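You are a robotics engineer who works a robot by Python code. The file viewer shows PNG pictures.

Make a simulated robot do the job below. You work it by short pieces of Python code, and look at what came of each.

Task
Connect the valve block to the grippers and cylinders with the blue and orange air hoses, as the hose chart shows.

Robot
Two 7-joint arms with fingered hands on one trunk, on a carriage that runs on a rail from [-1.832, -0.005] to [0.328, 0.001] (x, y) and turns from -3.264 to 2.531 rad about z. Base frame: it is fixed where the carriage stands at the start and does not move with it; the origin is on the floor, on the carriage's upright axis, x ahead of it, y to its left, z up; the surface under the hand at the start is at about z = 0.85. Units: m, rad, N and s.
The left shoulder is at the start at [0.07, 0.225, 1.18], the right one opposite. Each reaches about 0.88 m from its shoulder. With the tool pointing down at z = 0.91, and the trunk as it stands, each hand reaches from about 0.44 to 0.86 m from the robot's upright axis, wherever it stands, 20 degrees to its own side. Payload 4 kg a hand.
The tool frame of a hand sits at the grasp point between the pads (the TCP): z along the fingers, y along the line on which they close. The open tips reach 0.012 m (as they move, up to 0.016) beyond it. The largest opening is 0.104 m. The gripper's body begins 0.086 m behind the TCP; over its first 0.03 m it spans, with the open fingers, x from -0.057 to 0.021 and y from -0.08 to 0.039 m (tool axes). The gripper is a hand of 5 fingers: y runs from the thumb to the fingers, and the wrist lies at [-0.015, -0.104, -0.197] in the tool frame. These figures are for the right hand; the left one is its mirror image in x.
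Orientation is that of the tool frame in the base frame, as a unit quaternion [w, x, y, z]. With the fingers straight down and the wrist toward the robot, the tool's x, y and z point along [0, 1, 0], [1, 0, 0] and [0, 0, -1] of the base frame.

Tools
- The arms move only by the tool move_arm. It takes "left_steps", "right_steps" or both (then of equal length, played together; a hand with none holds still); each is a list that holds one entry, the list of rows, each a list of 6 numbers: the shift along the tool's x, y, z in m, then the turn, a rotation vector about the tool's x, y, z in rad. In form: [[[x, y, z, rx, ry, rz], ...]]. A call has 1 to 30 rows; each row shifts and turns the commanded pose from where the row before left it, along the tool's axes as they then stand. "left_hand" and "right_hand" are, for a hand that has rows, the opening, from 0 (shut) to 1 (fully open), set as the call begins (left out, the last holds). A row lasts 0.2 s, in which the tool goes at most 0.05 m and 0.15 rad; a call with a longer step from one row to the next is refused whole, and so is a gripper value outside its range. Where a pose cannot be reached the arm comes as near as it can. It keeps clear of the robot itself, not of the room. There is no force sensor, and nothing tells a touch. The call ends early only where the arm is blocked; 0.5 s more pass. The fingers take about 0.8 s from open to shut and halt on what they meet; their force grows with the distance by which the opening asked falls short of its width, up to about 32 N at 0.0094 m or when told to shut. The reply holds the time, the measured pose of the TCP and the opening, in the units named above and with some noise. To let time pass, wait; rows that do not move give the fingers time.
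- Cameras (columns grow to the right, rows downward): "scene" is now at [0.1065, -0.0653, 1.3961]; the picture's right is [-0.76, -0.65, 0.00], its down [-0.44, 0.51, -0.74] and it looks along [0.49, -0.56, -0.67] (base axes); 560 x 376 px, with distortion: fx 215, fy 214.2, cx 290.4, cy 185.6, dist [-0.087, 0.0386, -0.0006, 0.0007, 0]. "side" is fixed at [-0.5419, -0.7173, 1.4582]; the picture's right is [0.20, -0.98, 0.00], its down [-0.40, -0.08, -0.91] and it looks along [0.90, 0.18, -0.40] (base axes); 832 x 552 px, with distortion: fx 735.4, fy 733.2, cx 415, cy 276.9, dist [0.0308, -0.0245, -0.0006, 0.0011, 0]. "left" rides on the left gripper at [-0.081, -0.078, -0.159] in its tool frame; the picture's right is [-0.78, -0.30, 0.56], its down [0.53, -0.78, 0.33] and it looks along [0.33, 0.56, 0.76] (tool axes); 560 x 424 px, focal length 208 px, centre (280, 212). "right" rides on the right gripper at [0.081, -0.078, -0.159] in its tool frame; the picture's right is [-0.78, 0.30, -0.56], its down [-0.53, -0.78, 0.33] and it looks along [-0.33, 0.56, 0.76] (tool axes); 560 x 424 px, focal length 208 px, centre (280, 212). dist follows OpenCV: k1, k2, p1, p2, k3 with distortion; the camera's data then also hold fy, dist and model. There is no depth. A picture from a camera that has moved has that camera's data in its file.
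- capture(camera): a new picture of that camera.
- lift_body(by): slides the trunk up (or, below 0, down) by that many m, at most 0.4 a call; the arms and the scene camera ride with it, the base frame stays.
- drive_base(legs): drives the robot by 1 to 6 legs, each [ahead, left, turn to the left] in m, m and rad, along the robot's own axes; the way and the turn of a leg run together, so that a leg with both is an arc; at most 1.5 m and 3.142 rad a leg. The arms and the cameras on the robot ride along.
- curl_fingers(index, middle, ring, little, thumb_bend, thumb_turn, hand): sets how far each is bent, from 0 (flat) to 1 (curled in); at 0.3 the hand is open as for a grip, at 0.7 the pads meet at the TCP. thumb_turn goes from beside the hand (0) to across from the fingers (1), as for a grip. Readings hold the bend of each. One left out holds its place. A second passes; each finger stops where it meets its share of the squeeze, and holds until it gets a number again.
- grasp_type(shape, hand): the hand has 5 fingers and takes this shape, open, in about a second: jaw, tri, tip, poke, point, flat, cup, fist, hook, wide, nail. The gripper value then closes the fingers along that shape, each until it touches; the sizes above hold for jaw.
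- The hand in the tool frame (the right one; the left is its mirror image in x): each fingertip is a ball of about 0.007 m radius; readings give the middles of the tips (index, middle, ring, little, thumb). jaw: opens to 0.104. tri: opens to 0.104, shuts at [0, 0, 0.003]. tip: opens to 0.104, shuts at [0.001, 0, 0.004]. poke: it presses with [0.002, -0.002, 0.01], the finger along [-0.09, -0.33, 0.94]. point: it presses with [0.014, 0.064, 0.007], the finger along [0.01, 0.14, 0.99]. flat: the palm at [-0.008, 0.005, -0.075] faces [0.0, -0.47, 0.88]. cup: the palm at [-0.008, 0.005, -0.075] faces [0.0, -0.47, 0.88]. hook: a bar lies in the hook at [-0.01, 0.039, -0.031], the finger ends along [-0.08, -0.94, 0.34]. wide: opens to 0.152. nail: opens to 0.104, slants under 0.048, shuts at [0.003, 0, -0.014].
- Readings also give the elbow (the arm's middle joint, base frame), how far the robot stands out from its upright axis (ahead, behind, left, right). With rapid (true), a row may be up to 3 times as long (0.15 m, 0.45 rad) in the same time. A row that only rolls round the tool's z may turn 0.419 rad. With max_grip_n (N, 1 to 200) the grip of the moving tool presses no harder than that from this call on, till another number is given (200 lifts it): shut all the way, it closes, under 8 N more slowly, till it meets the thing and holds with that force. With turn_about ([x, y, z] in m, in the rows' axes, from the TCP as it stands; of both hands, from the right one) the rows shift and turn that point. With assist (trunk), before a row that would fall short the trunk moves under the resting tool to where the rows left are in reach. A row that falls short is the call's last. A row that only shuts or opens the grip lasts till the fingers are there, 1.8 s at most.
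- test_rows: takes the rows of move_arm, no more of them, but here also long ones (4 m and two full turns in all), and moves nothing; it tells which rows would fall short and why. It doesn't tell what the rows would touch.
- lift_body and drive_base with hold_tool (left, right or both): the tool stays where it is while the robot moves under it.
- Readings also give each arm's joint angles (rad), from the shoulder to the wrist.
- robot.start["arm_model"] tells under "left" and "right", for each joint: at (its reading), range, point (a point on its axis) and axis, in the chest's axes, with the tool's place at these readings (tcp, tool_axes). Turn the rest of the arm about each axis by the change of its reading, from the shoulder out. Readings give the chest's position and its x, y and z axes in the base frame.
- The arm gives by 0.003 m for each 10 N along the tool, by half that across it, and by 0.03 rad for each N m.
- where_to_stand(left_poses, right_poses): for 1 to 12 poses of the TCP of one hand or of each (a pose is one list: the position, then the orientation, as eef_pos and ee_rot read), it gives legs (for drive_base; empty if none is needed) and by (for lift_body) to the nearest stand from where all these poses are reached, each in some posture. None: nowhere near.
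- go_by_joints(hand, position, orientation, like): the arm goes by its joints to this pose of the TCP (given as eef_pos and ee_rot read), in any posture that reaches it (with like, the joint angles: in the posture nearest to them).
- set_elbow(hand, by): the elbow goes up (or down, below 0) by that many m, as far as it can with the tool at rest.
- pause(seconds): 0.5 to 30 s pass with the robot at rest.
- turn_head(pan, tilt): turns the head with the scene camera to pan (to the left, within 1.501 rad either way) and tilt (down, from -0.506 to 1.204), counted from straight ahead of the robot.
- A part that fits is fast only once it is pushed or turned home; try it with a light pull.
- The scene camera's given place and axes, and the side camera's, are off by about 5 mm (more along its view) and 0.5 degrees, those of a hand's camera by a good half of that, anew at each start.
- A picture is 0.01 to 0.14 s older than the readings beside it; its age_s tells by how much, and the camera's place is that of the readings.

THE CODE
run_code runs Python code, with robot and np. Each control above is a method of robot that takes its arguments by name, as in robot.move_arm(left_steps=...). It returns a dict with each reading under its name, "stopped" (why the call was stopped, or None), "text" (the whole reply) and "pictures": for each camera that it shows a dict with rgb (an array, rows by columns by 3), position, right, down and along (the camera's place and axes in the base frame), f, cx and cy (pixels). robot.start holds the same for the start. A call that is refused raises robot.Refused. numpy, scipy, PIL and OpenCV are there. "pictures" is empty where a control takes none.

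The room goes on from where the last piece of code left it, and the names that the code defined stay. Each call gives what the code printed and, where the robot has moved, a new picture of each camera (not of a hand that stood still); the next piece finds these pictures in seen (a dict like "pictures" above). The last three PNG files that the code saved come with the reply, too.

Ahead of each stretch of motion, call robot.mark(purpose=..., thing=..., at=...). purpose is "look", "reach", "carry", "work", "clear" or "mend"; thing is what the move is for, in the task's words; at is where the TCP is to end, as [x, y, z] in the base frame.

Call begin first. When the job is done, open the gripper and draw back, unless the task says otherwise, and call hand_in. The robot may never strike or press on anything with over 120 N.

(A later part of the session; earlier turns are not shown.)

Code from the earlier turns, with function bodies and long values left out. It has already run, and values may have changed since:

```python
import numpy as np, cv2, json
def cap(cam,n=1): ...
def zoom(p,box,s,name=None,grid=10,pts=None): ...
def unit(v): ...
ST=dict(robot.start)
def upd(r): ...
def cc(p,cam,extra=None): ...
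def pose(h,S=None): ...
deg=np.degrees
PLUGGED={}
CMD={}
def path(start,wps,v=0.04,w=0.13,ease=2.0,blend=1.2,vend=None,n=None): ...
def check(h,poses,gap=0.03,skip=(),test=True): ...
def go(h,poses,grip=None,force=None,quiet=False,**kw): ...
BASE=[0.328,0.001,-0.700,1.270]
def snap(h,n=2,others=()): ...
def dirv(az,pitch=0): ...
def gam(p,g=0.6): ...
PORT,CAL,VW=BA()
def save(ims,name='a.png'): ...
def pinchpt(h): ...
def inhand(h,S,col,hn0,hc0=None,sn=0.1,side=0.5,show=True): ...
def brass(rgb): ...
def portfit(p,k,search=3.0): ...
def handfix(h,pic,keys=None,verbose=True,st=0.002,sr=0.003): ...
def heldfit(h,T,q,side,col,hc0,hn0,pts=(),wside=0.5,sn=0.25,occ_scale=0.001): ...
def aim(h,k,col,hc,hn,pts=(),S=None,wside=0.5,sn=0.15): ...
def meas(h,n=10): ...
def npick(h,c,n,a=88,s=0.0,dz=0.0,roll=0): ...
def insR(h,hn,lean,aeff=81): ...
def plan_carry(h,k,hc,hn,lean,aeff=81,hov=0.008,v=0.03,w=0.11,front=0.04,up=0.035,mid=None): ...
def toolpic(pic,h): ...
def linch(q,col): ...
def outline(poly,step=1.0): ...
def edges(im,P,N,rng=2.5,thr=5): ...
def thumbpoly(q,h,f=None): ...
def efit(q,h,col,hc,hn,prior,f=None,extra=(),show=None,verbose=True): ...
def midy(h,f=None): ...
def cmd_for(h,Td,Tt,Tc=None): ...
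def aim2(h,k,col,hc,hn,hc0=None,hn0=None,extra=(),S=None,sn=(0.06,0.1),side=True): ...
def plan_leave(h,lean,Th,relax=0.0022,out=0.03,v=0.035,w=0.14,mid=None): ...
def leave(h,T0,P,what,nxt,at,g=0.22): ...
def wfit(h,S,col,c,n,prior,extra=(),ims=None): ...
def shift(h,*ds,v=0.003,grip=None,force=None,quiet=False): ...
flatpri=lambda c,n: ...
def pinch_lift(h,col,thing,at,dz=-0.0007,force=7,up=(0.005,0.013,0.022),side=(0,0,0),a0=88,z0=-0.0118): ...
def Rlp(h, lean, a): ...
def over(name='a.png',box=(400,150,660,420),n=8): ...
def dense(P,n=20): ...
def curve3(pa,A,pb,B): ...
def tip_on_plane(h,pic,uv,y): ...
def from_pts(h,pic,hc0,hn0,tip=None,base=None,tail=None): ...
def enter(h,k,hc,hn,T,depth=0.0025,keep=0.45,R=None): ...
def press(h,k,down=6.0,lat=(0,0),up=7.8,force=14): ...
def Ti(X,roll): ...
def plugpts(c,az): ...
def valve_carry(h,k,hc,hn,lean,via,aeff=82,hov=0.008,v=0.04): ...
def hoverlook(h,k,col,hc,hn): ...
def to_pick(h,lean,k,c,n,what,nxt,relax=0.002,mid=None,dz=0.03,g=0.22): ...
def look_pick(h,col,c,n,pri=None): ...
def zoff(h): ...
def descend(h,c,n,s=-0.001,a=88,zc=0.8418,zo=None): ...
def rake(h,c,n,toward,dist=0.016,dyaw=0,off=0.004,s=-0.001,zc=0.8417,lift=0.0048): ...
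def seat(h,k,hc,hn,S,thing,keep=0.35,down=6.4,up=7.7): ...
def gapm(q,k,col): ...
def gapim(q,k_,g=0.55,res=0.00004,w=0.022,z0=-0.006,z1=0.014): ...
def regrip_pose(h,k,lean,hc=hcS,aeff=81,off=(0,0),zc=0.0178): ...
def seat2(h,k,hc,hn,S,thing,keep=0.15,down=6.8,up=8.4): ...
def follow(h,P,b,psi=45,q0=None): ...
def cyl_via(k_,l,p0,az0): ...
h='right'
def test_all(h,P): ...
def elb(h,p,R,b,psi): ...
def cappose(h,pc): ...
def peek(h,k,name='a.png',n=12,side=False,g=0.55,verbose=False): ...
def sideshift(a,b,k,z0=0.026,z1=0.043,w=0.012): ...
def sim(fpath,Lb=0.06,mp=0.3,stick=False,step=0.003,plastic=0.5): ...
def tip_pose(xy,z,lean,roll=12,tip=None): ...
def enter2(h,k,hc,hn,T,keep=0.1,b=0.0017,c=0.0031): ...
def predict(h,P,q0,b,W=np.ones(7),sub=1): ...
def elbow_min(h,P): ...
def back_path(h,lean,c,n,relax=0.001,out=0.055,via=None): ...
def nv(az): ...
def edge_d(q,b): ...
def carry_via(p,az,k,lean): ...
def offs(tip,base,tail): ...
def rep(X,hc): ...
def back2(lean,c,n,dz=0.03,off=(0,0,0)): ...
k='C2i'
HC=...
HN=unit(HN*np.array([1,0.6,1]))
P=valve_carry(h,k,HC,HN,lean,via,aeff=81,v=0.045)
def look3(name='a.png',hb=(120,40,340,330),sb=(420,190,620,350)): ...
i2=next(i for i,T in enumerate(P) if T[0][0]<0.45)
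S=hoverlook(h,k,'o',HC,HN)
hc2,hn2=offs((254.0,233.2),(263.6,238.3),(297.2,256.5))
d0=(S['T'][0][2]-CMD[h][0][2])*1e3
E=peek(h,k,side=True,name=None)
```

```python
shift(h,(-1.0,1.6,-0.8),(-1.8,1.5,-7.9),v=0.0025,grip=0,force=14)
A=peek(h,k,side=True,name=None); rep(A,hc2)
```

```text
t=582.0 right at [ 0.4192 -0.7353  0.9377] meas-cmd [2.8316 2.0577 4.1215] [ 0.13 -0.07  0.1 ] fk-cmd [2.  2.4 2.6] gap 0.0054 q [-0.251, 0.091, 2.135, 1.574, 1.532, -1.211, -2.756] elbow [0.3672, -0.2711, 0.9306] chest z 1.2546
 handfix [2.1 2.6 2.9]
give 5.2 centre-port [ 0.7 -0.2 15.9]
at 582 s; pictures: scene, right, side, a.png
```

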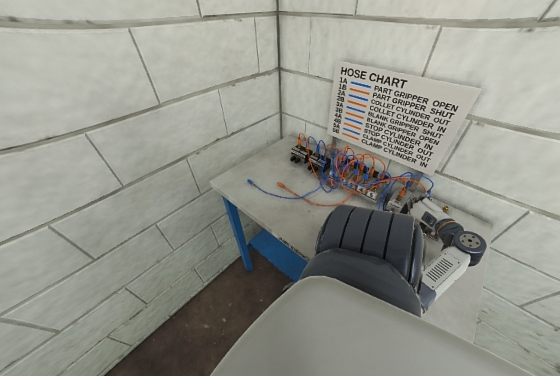

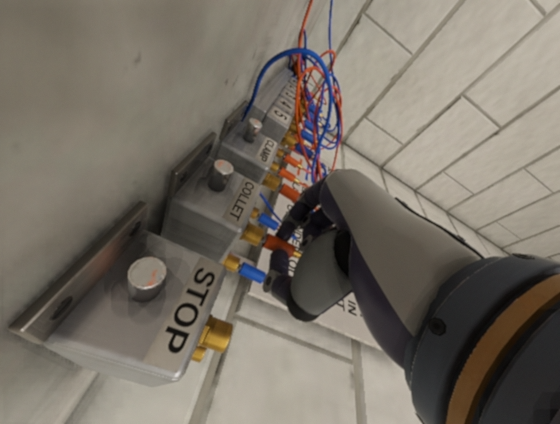

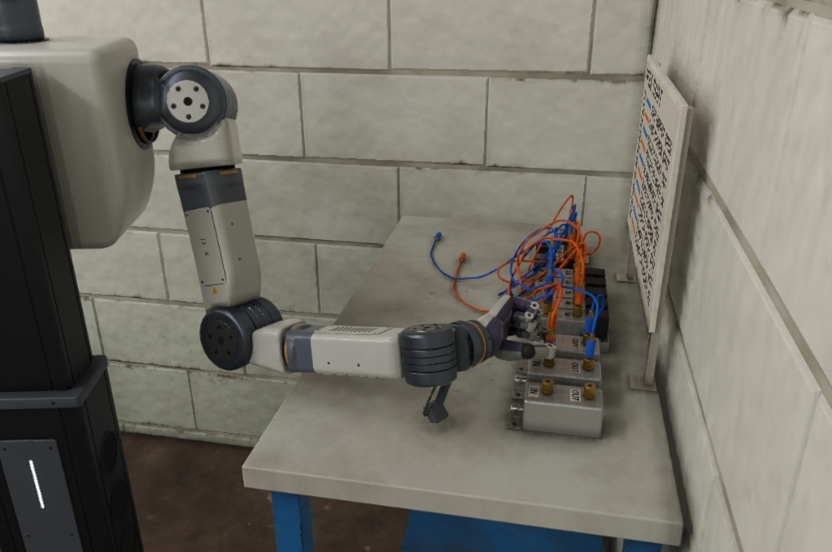

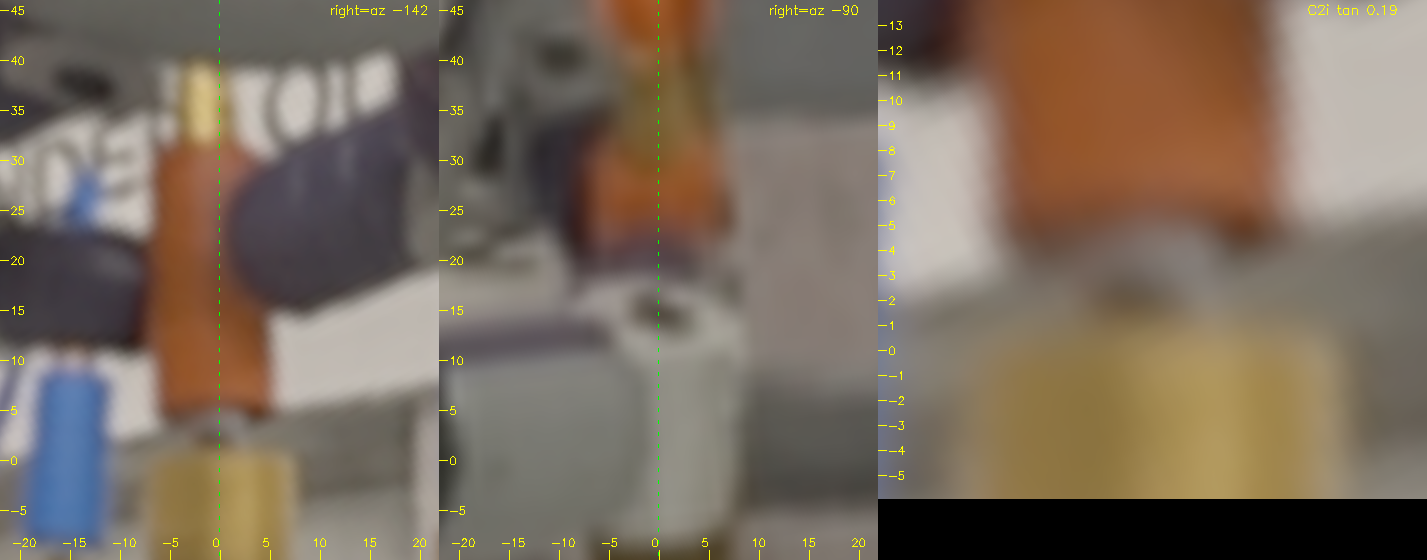

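```python
shift(h,(0.1,0.1,7.5),v=0.004)
B=peek(h,k,side=True,name=None); rep(B,hc2); print(sideshift(A['side'],B['side'],k))
```

```text
t=582.8 right at [ 0.4176 -0.7349  0.9385] meas-cmd [ 1.1316  2.3577 -2.5785] [ 0.4   0.03 -0.07] fk-cmd [ 1.8  0.4 -1.5] gap 0.0054 q [-0.255, 0.089, 2.133, 1.588, 1.527, -1.211, -2.738] elbow [0.3661, -0.27, 0.931] chest z 1.2556
 handfix [ 1.3  2.4 -2.9]
give -0.6 centre-port [ 0.  -0.4 17.5]
(np.float64(1.0), np.float64(-0.75), np.float64(6.2))
at 583 s; pictures: scene, side, a.png
```

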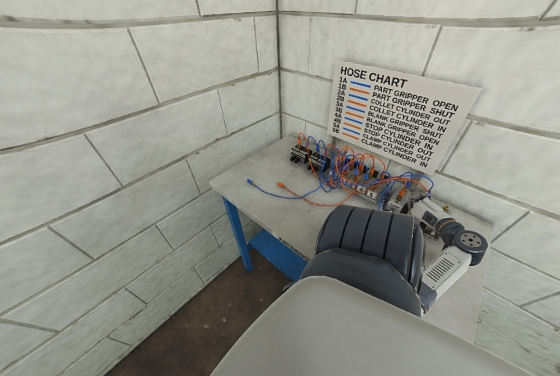

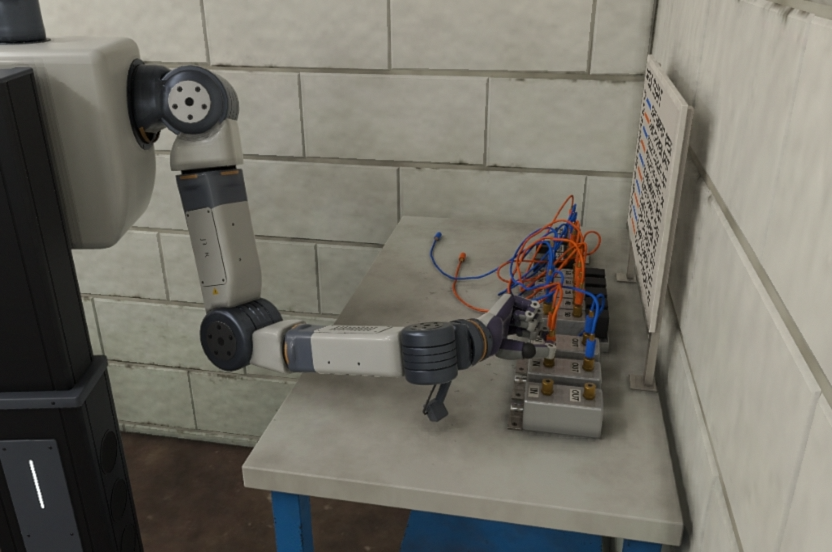

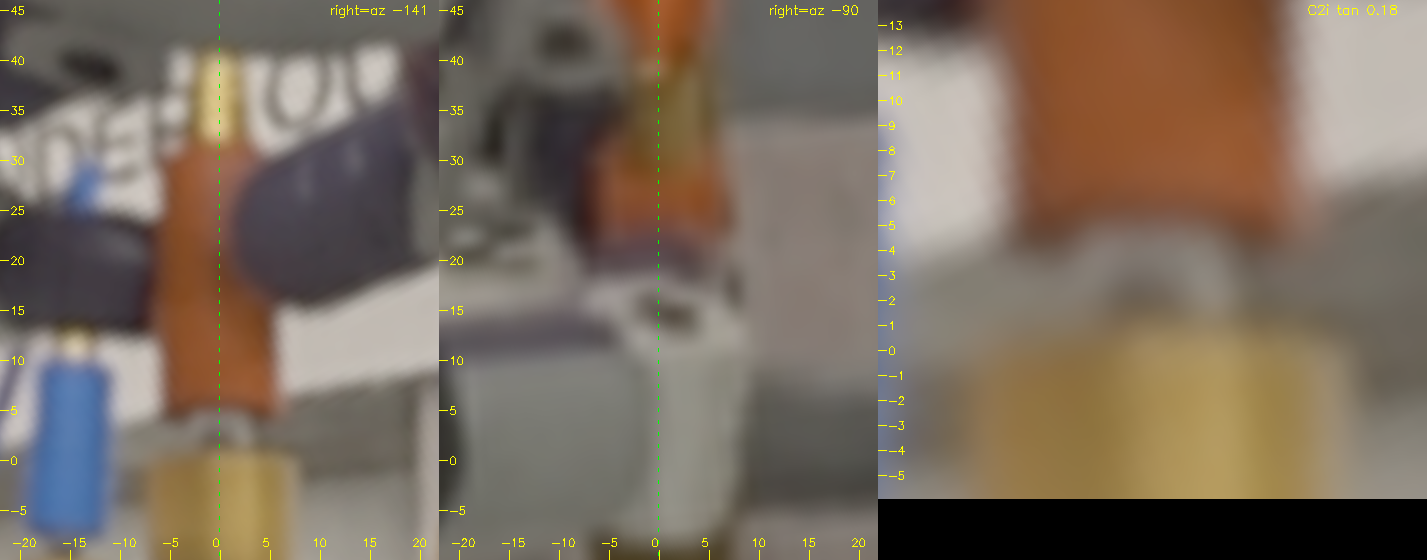

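```python
PLUGGED[k]='o'
p,R=CMD[h]; T0=(p-[0,0,0.0006],R)
robot.mark(purpose='clear',thing='orange hose plug at COLLET CYLINDER IN',at=[0.405,-0.665,0.975])
go(h,[T0]*2,grip=0.22)
F=peek(h,k,side=True,name=None); save([gapim(F['q'],kk) for kk in('C2i','C2o','C1i','C1o')],'b.png')
c,n=np.array([0.910,-0.530,0.8545]),nv(-3)
def back2(lean,c,n,dz=0.03,off=(0,0,0),y2=-0.60):
    Th=npick(h,np.array(c)+off,n,88,dz=dz); p0,R=CMD[h]; u=dirv(lean); az=deg(np.arctan2(n[1],n[0]))
    W=[(p0+0.026*u+[0,0,0.004],R,0.02),(p0+0.065*u+[0,0,0.03],R,0.03),(np.array([p0[0]+0.03,y2,1.035]),Rlp(h,100,58)),(np.array([0.60,-0.555,1.04]),Rlp(h,96,30)),(np.array([0.76,-0.52,1.005]),Rlp(h,0.5*(90+az)+8,8)),(Th[0]+[-0.012,0,0.035],Th[1]),(Th[0],Th[1],0.02)]
    return path(CMD[h],W,v=0.048,w=0.14)
P=back2(103,c,n); check(h,P,0.022,skip=(k,),test=False); elbow_min(h,P); print(test_all(h,P))
o=predict(h,P,ST[h+'_joint angles'],BASE); print([(x[1].round(2).tolist()) for x in o[::2]])
```

```text
t=584.4 right at [ 0.4177 -0.7347  0.9399] meas-cmd [ 1.2316  2.5577 -0.5785] [ 0.13 -0.07  0.1 ] fk-cmd [0.3 0.5 0.4] gap 0.0233 q [-0.257, 0.089, 2.135, 1.588, 1.529, -1.211, -2.738] elbow [0.3661, -0.27, 0.931] chest z 1.2557
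 handfix [ 0.7  2.4 -1.4]
27 rows; clearance [((0.0142, 'table', 'cam'), 0), ((0.0177, 'table', 'cam'), 1), ((0.0281, 'table', 'cam'), 2)]
elbow [(np.float64(0.927), 2, [0.36, -0.24], 'none', 0, 'end psi', -10, 'q7', np.float64(-2.74)), (np.float64(0.926), 3, [0.36, -0.22], 'none', 0, 'end psi', 2, 'q7', np.float64(-2.74))]
every row is in reach
right fingertips at the last pose, as now bent (base frame): [[0.909, -0.548, 0.883], [0.898, -0.526, 0.917], [0.883, -0.52, 0.924], [0.871, -0.519, 0.931], [0.911, -0.509, 0.884]]
[[0.37, -0.27, 0.93], [0.36, -0.24, 0.93], [0.35, -0.21, 0.93], [0.33, -0.22, 0.94], [0.34, -0.28, 0.94], [0.39, -0.34, 0.95], [0.44, -0.34, 0.94], [0.48, -0.34, 0.94], [0.53, -0.32, 0.95], [0.55, -0.3, 0.95], [0.58, -0.28, 0.95], [0.62, -0.26, 0.96], [0.63, -0.26, 0.97], [0.63, -0.26, 0.97]]
at 584 s; pictures: scene, right, side
```

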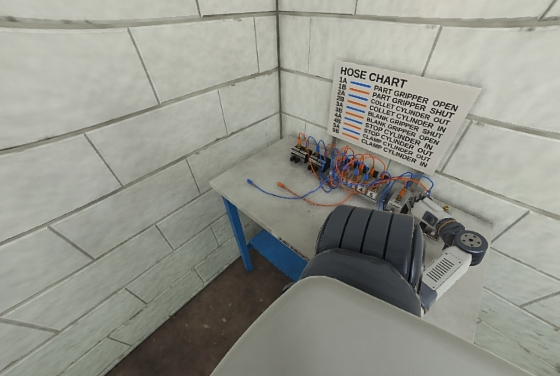

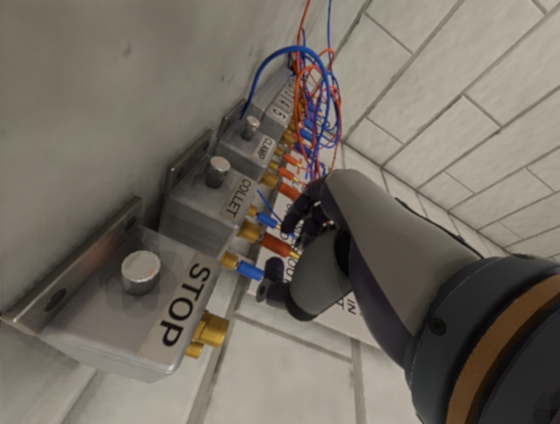

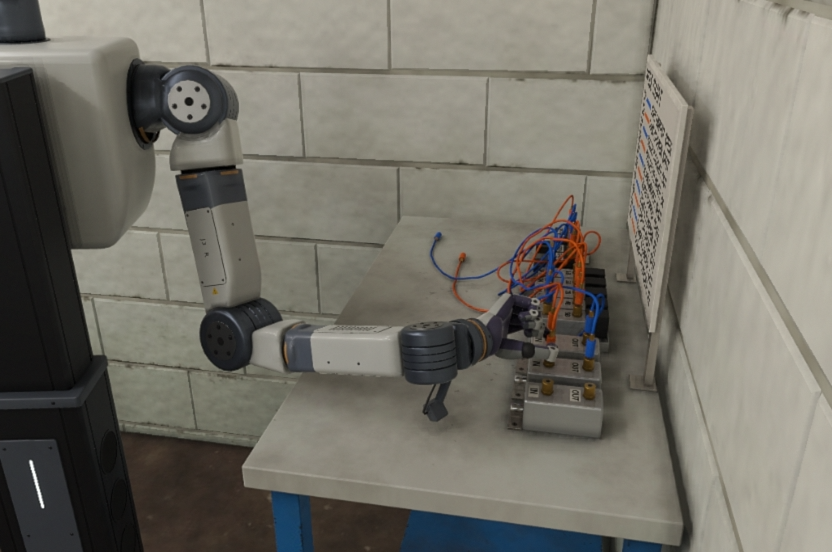

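View /workdir/runs/start0/b.png

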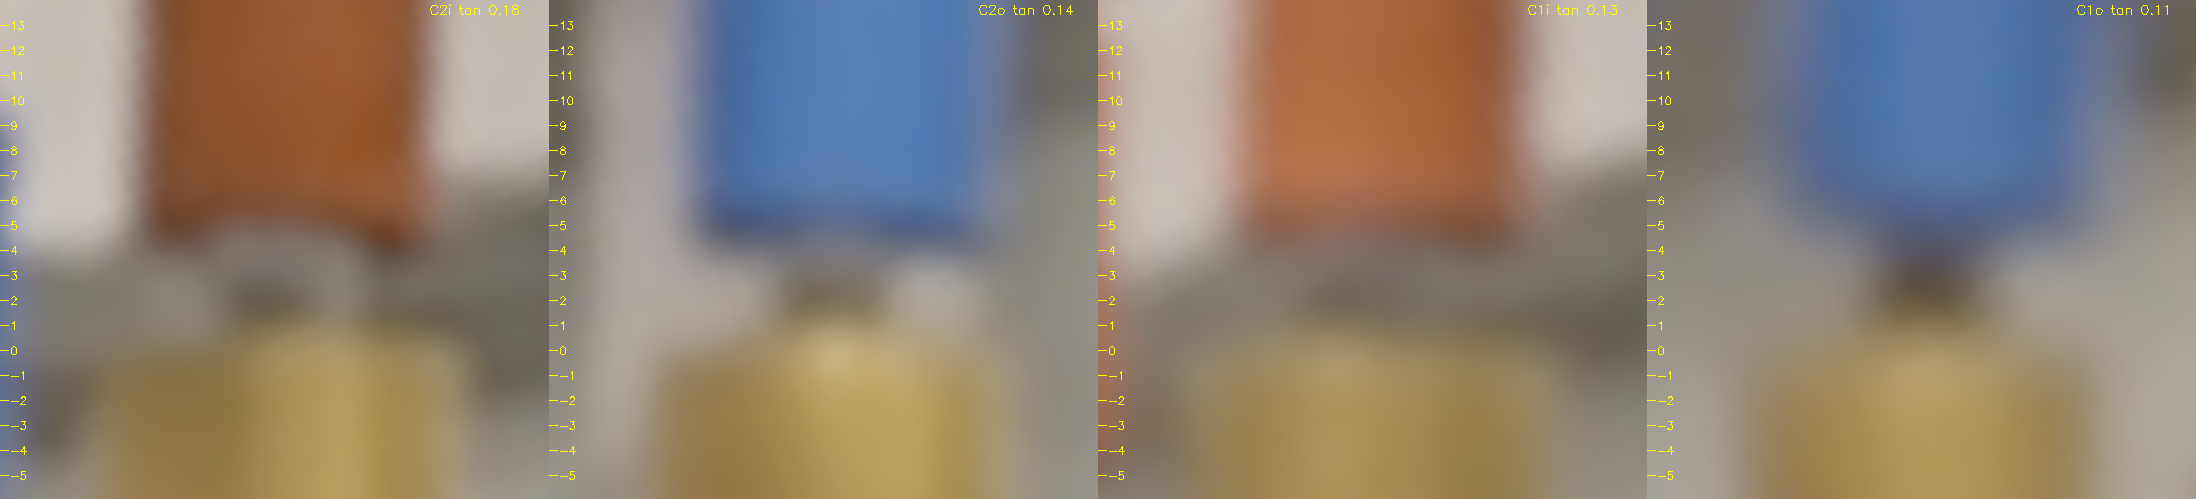

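```python
i0=next(i for i,T in enumerate(P) if T[0][2]>1.03); print(i0,P[i0][0])
go(h,P[:i0+1])
robot.mark(purpose='reach',thing='far plug of the orange 4B hose',at=[0.907,-0.53,0.842])
if ST['right_elbow'][2]<0.965:
    upd(robot.set_elbow(hand='right',by=0.04)); print(ST['right_elbow'],(pose(h)[0]-CMD[h][0])*1e3)
if elbow_min(h,P[i0+1:])>0.948:
    go(h,P[i0+1:]); print('zoff',zoff(h))
    c1,n1,S=look_pick(h,'o',c,n)
```

```text
6 [ 0.4546 -0.6026  1.0301]
t=586.5 right at [ 0.4561 -0.6029  1.0295] meas-cmd [ 1.5234 -0.31   -0.6161] [0.18 0.01 0.12] fk-cmd [ 1.  -0.3  0.5] gap 0.0232 q [-0.18, 0.023, 2.192, 2.29, 1.169, -1.632, -1.866] elbow [0.3845, -0.2425, 0.9236] chest z 1.2564
[0.2714, -0.2061, 0.9622] [ 1.1234 -0.01   -0.3161]
elbow [(np.float64(0.957), 12, [0.53, -0.34], 'none', 0, 'end psi', 5, 'q7', np.float64(-1.45)), (np.float64(0.961), 1, [0.3, -0.28], 'none', 0, 'end psi', 19, 'q7', np.float64(-1.47))]
t=592.0 right at [ 0.9088 -0.5284  0.871 ] meas-cmd [1.1257 1.9788 0.7891] [-0.06  0.17  0.02] fk-cmd [0.7 1.  0.6] gap 0.0232 q [0.456, 0.295, 0.682, 1.398, -0.634, -1.576, 1.009] elbow [0.6264, -0.2731, 0.9751] chest z 1.2559
zoff 0.0007140280127917453
plug [ 0.9034 -0.5308  0.8543] az -0.4 pitch 0.0
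plug [ 0.903  -0.5307  0.8542] az -0.7 pitch 0.1
at 592 s; pictures: scene, right, side, a.png
```

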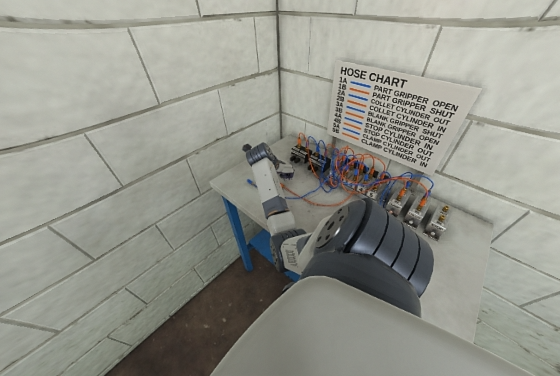

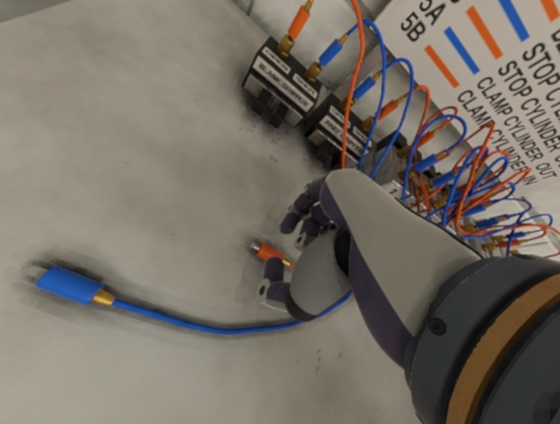

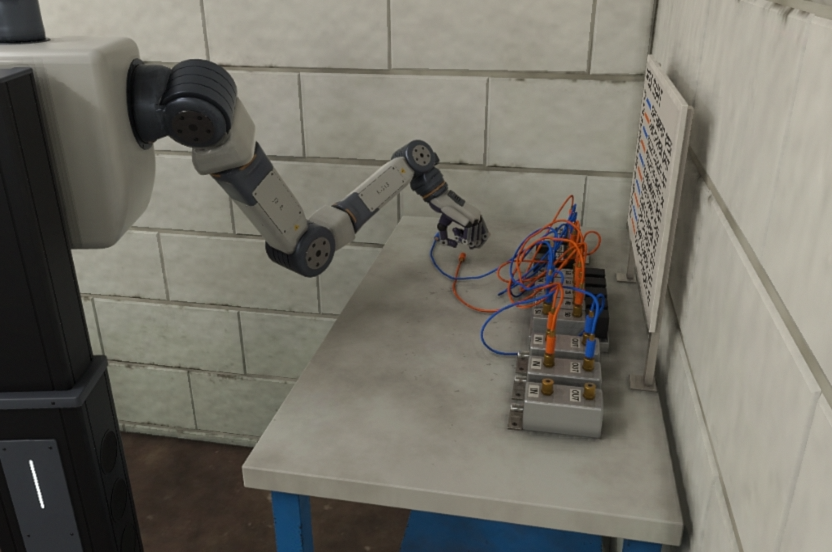

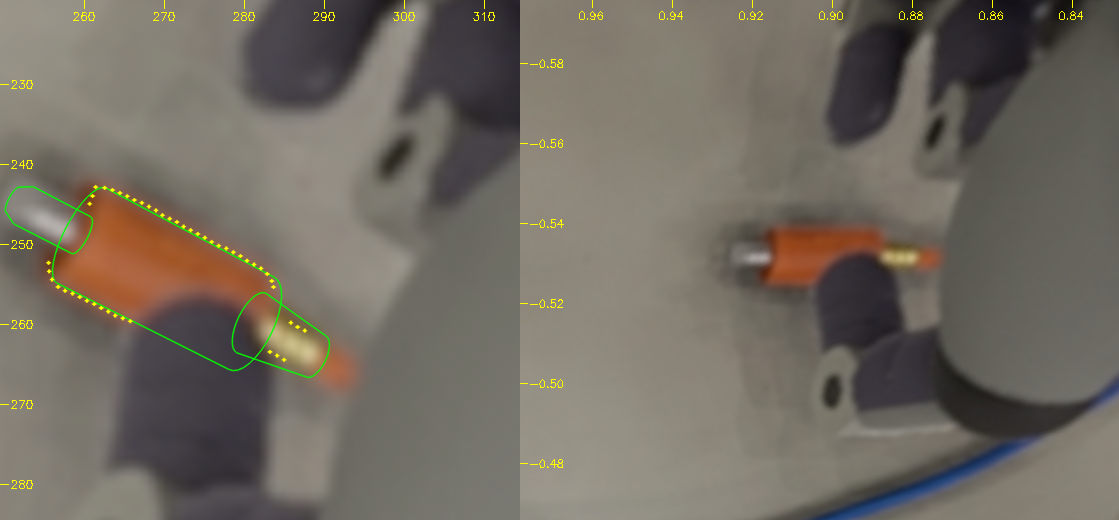

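```python
k='C3o'
descend(h,c1,n1,zc=0.8414)
hc0,hn0,HC,HN=pinch_lift(h,'o','orange hose plug (4B to STOP CYLINDER OUT)',(0.342,-0.795,0.951),dz=0,z0=-0.0118)
```

```text
t=593.2 right at [ 0.9015 -0.53    0.8434] meas-cmd [1.856  1.1841 2.4998] [-0.21  0.05 -0.15] fk-cmd [1.3 0.3 1.8] gap 0.0234 q [0.401, 0.278, 0.702, 1.389, -0.602, -1.499, 1.009] elbow [0.6112, -0.2725, 0.9633] chest z 1.2555
t=594.6 right at [ 0.9007 -0.5305  0.841 ] meas-cmd [1.056  0.6841 0.0998] [-0.21  0.05 -0.15] fk-cmd [0.9 0.7 1.3] gap 0.0106 q [0.4, 0.276, 0.702, 1.391, -0.604, -1.499, 1.009] elbow [0.6084, -0.2699, 0.963] chest z 1.2554
 tips idx [  4.4  10.4 -14.5] mid [ -7.9  -3.7 -49.9] thumb [  3.  -13.6 -16.7] bend [0.75, 0.95, 0.97, 0.98, 0.5, 1.0]
 in hand mm [  5.6  -0.2 -12.1] n [ 0.999 -0.02   0.027] a 88.5 tip [ 28.1  -0.6 -11.5] fat [ 0.45 -0.93] pts 49 5 rms 0.2
t=595.6 right at [ 0.9019 -0.5296  0.8632] meas-cmd [2.256  1.5841 0.2998] [ 0.01  0.05 -0.03] fk-cmd [ 1.5  1.9 -1.4] gap 0.0083 q [0.417, 0.283, 0.698, 1.429, -0.606, -1.548, 0.974] elbow [0.614, -0.2705, 0.9689] chest z 1.2554
 tips idx [  3.7  11.3 -14.1] mid [ -9.4  -3.  -58.4] thumb [  1.6 -13.8 -15. ] bend [0.74, 1.0, 1.0, 1.0, 0.5, 1.0]
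 in hand mm [  6.   -0.2 -11.2] n [ 0.999 -0.041 -0.008] a 90.5 tip [ 28.4  -1.1 -11.4] fat [ 0.12 -0.98] pts 50 6 rms 0.24
at 596 s; pictures: scene, right, side, a.png
```

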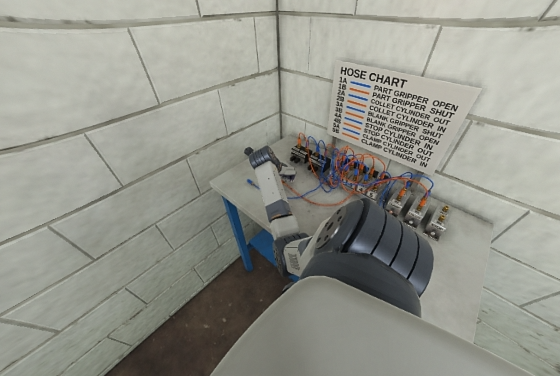

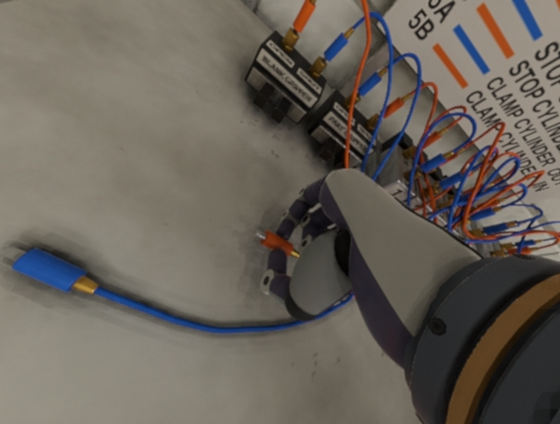

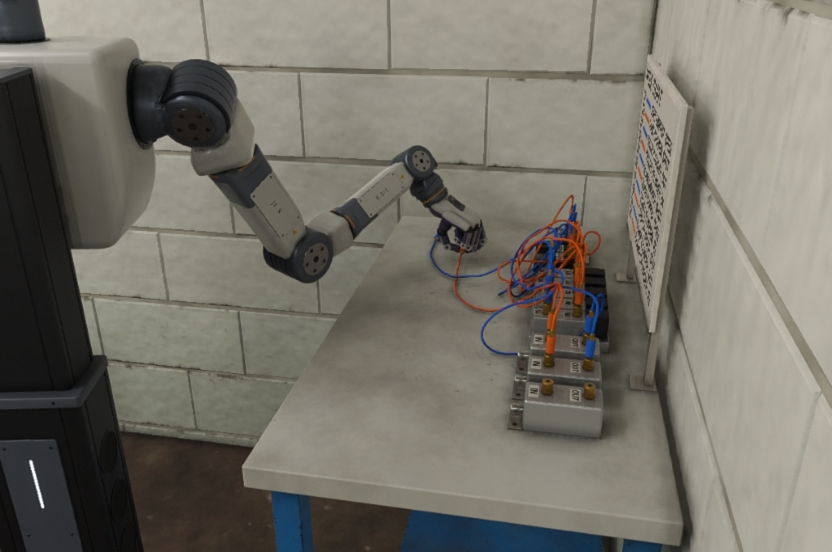

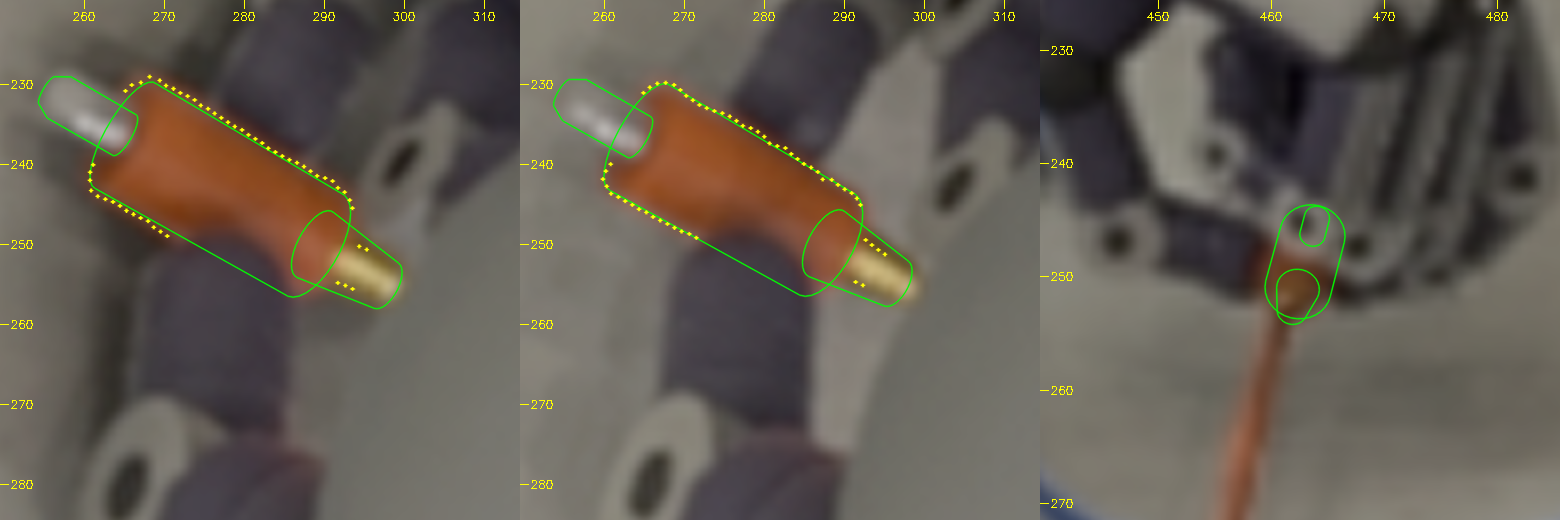

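```python
HN=unit(HN*np.array([1,0.6,1])); p=CMD[h][0]
for lean in (92,97,102):
    via=[(np.array([p[0]-0.03,p[1]-0.008,0.935]),Rlp(h,14,4)),(np.array([0.80,-0.56,1.005]),Rlp(h,52,7)),(np.array([0.70,-0.565,1.035]),Rlp(h,82,14)),(np.array([0.55,-0.595,1.045]),Rlp(h,96,33)),(np.array([PORT[k][0]+0.03,-0.67,1.05]),Rlp(h,lean,62))]
    print(lean); P=valve_carry(h,k,HC,HN,lean,via,aeff=81,v=0.045); elbow_min(h,P)
o=predict(h,P,ST[h+'_joint angles'],BASE); print([(x[1].round(2).tolist()) for x in o[::2]]); print(o[-1][0].round(2))
```

```text
92
seat [(0.0102, 'table', 'cam'), (0.0159, 'C3i', 'palm'), (0.0244, 'C2o', 'index'), (0.0249, 'C2i', 'index')]
33 rows; clearance [((0.0242, 'table', 'cam'), 32), ((0.0259, 'table', 'cam'), 31), ((0.0263, 'C2i', 'index'), 29)]
every row is in reach
right fingertips at the last pose, as now bent (base frame): [[0.352, -0.78, 0.95], [0.336, -0.739, 0.969], [0.334, -0.735, 0.986], [0.332, -0.732, 0.999], [0.328, -0.78, 0.951]]
elbow [(np.float64(0.937), 26, [0.36, -0.29], 'none', 0, 'end psi', 2, 'q7', np.float64(-2.75)), (np.float64(0.935), 25, [0.39, -0.31], 'none', 0, 'end psi', -4, 'q7', np.float64(-2.76))]
97
seat [(0.0102, 'table', 'cam'), (0.0143, 'C3i', 'index'), (0.0263, 'C2i', 'index'), (0.0276, 'C2o', 'index')]
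33 rows; clearance [((0.0242, 'table', 'cam'), 32), ((0.0258, 'table', 'cam'), 31), ((0.028, 'C2i', 'index'), 30)]
every row is in reach
right fingertips at the last pose, as now bent (base frame): [[0.352, -0.779, 0.95], [0.333, -0.74, 0.969], [0.33, -0.736, 0.986], [0.328, -0.733, 0.999], [0.328, -0.781, 0.951]]
elbow [(np.float64(0.943), 25, [0.35, -0.3], 'none', 0, 'end psi', 2, 'q7', np.float64(-2.8)), (np.float64(0.939), 21, [0.4, -0.32], 'none', 0, 'end psi', -3, 'q7', np.float64(-2.81))]
102
seat [(0.0102, 'table', 'cam'), (0.0126, 'C3i', 'index'), (0.0267, 'C2i', 'index'), (0.0303, 'C2o', 'index')]
33 rows; clearance [((0.0242, 'table', 'cam'), 32), ((0.0259, 'table', 'cam'), 31), ((0.0289, 'table', 'thumb'), 0)]
every row is in reach
right fingertips at the last pose, as now bent (base frame): [[0.352, -0.778, 0.95], [0.329, -0.74, 0.969], [0.326, -0.737, 0.986], [0.324, -0.734, 0.999], [0.328, -0.782, 0.951]]
elbow [(np.float64(0.948), 20, [0.34, -0.31], 'none', 0, 'end psi', 2, 'q7', np.float64(-2.84)), (np.float64(0.941), 20, [0.41, -0.33], 'none', 0, 'end psi', -3, 'q7', np.float64(-2.85))]
[[0.61, -0.29, 0.96], [0.6, -0.31, 0.97], [0.58, -0.33, 0.97], [0.56, -0.34, 0.97], [0.54, -0.36, 0.97], [0.52, -0.37, 0.97], [0.49, -0.38, 0.97], [0.46, -0.38, 0.97], [0.41, -0.36, 0.96], [0.37, -0.34, 0.95], [0.34, -0.31, 0.95], [0.33, -0.3, 0.95], [0.33, -0.3, 0.95], [0.35, -0.32, 0.95], [0.35, -0.34, 0.96], [0.36, -0.35, 0.96], [0.36, -0.35, 0.96]]
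[-0.36  0.33  2.37  1.25  1.46 -1.39 -2.84]
at 596 s; pictures: scene, side
```

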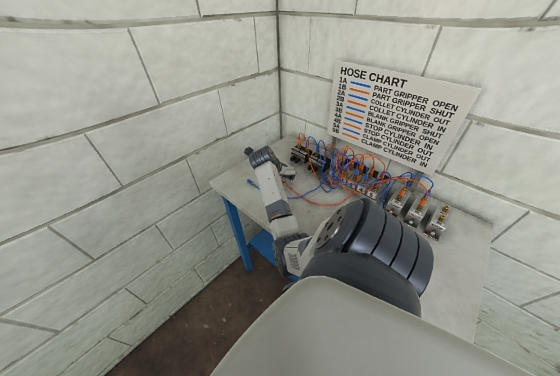

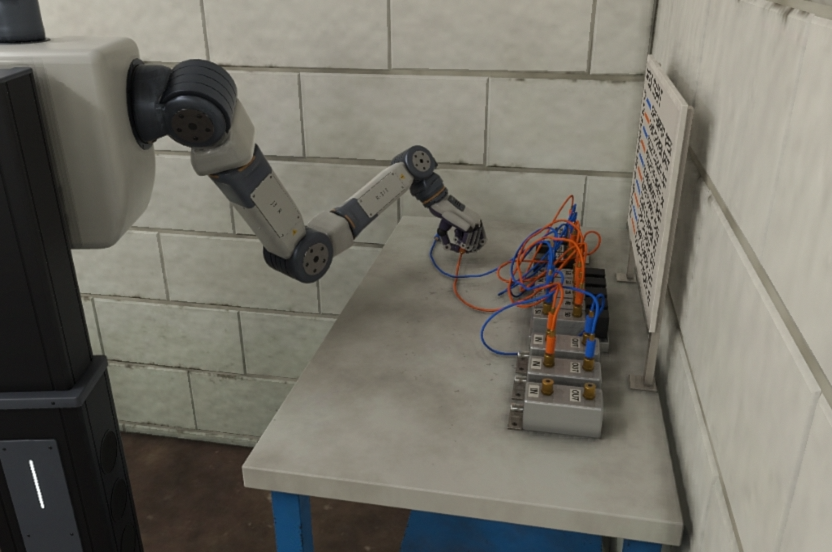

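```python
lean=100
via=[(np.array([p[0]-0.03,p[1]-0.008,0.935]),Rlp(h,14,4)),(np.array([0.80,-0.56,1.005]),Rlp(h,52,7)),(np.array([0.70,-0.565,1.035]),Rlp(h,82,14)),(np.array([0.55,-0.595,1.045]),Rlp(h,96,33)),(np.array([PORT[k][0]+0.03,-0.67,1.05]),Rlp(h,lean,62))]
P=valve_carry(h,k,HC,HN,lean,via,aeff=80.5,v=0.045)
i1=next(i for i,T in enumerate(P) if T[0][0]<0.66); print(i1,P[i1][0])
go(h,P[:i1+1],grip=0,force=8)
_=look3('c.png'); elbow_min(h,P[i1+1:])
```

```text
seat [(0.0117, 'table', 'cam'), (0.0138, 'C3i', 'index'), (0.0266, 'C2i', 'index'), (0.0292, 'C2o', 'index')]
33 rows; clearance [((0.0257, 'table', 'cam'), 32), ((0.0273, 'table', 'cam'), 31), ((0.0289, 'C2i', 'index'), 30)]
every row is in reach
right fingertips at the last pose, as now bent (base frame): [[0.352, -0.778, 0.95], [0.331, -0.74, 0.97], [0.328, -0.736, 0.986], [0.326, -0.734, 0.999], [0.328, -0.782, 0.951]]
15 [ 0.6552 -0.574   1.038 ]
t=599.4 right at [ 0.6565 -0.5707  1.0381] meas-cmd [1.2817 3.2563 0.1146] [0.13 0.18 0.18] fk-cmd [0.3 2.1 0.9] gap 0.0079 q [-0.384, 0.476, 1.442, 2.217, 0.822, -1.765, -0.571] elbow [0.3866, -0.3941, 0.9847] chest z 1.2568
elbow [(np.float64(0.953), 10, [0.32, -0.29], 'none', 0, 'end psi', 10, 'q7', np.float64(-2.8)), (np.float64(0.961), 10, [0.3, -0.28], 'none', 0, 'end psi', 19, 'q7', np.float64(-2.81))]
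at 599 s; pictures: scene, right, side
```

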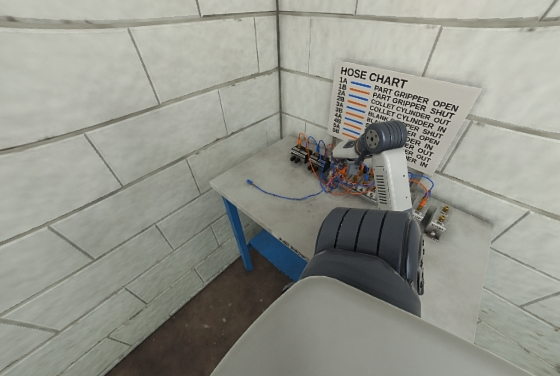

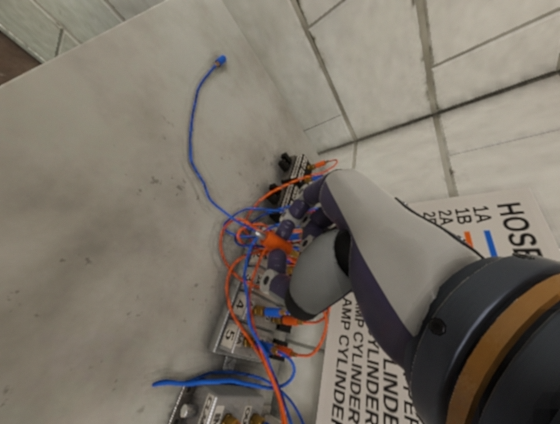

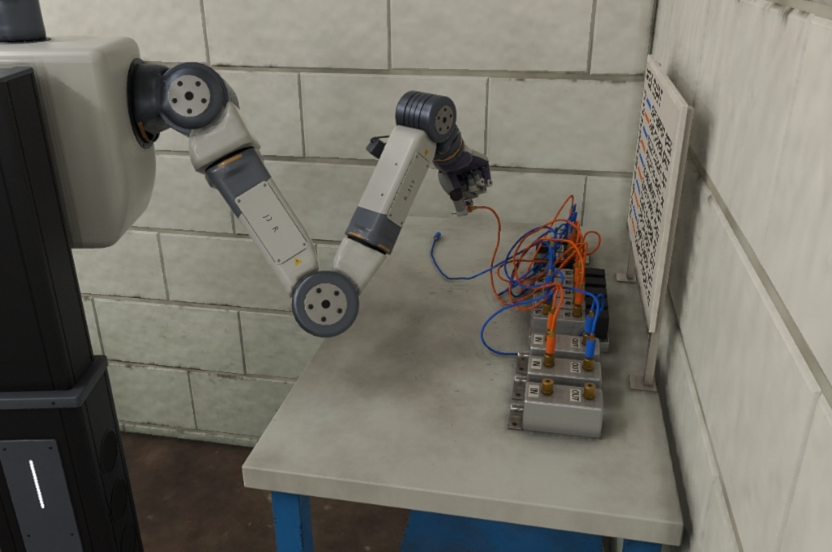

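View /workdir/runs/start0/c.png

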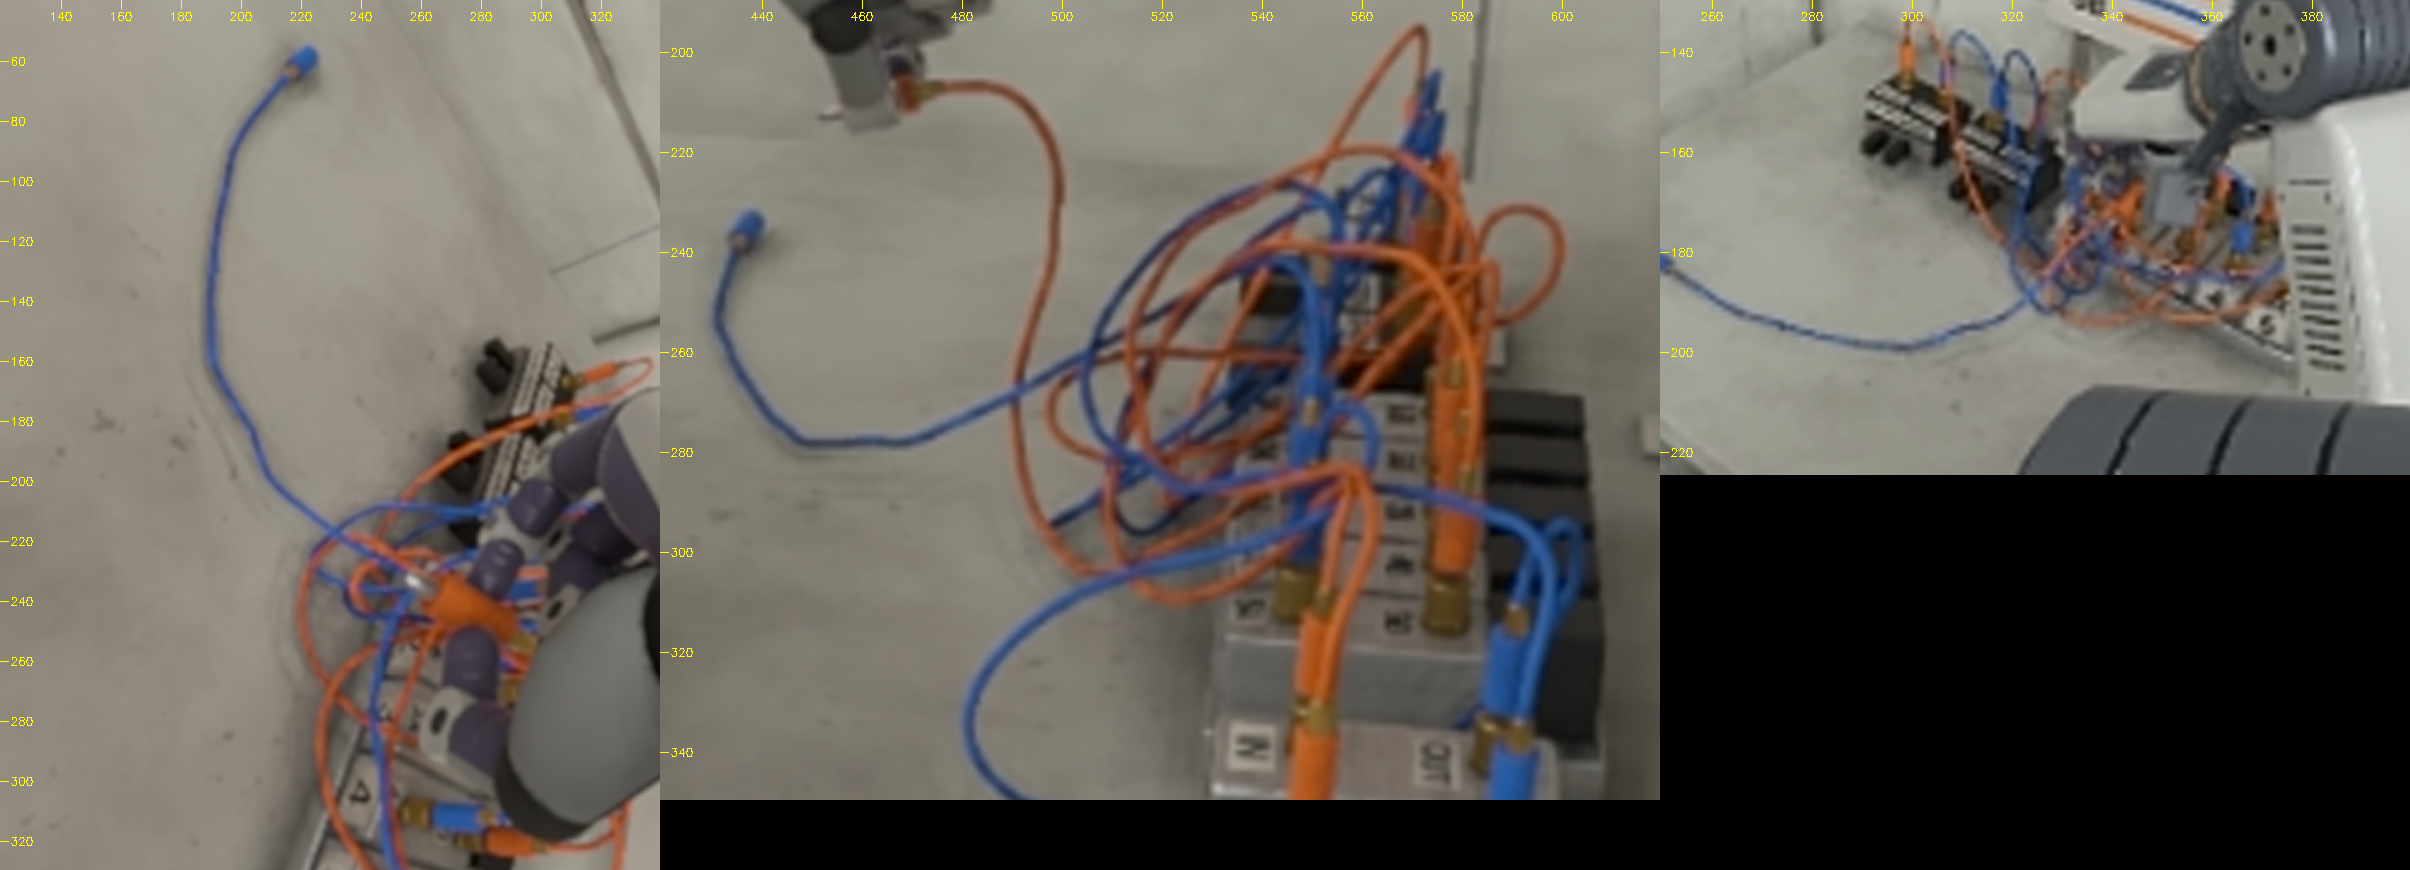

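```python
i2=next(i for i,T in enumerate(P) if T[0][0]<0.46); print(i2,P[i2][0])
go(h,P[i1+1:i2+1],grip=0,force=9)
S=snap(h,12); sd=cc(cap('side',12),'side',VW['side']); sc=cc(cap('scene',16),'scene')
save([zoom(gam(S[h],.8),(150,20,370,330),3,grid=20),zoom(gam(sc,.8),(240,130,430,225),8,grid=20)],'b.png')
```

```text
21 [ 0.4249 -0.647   1.0485]
t=601.1 right at [ 0.4255 -0.6466  1.0494] meas-cmd [0.6271 0.3633 0.9358] [-0.09 -0.05  0.32] fk-cmd [-0.2 -1.  -0.1] gap 0.008 q [-0.548, 0.028, 2.079, 2.124, 1.318, -1.431, -1.684] elbow [0.2747, -0.2726, 0.9692] chest z 1.2558
at 602 s; pictures: scene, right, side
```

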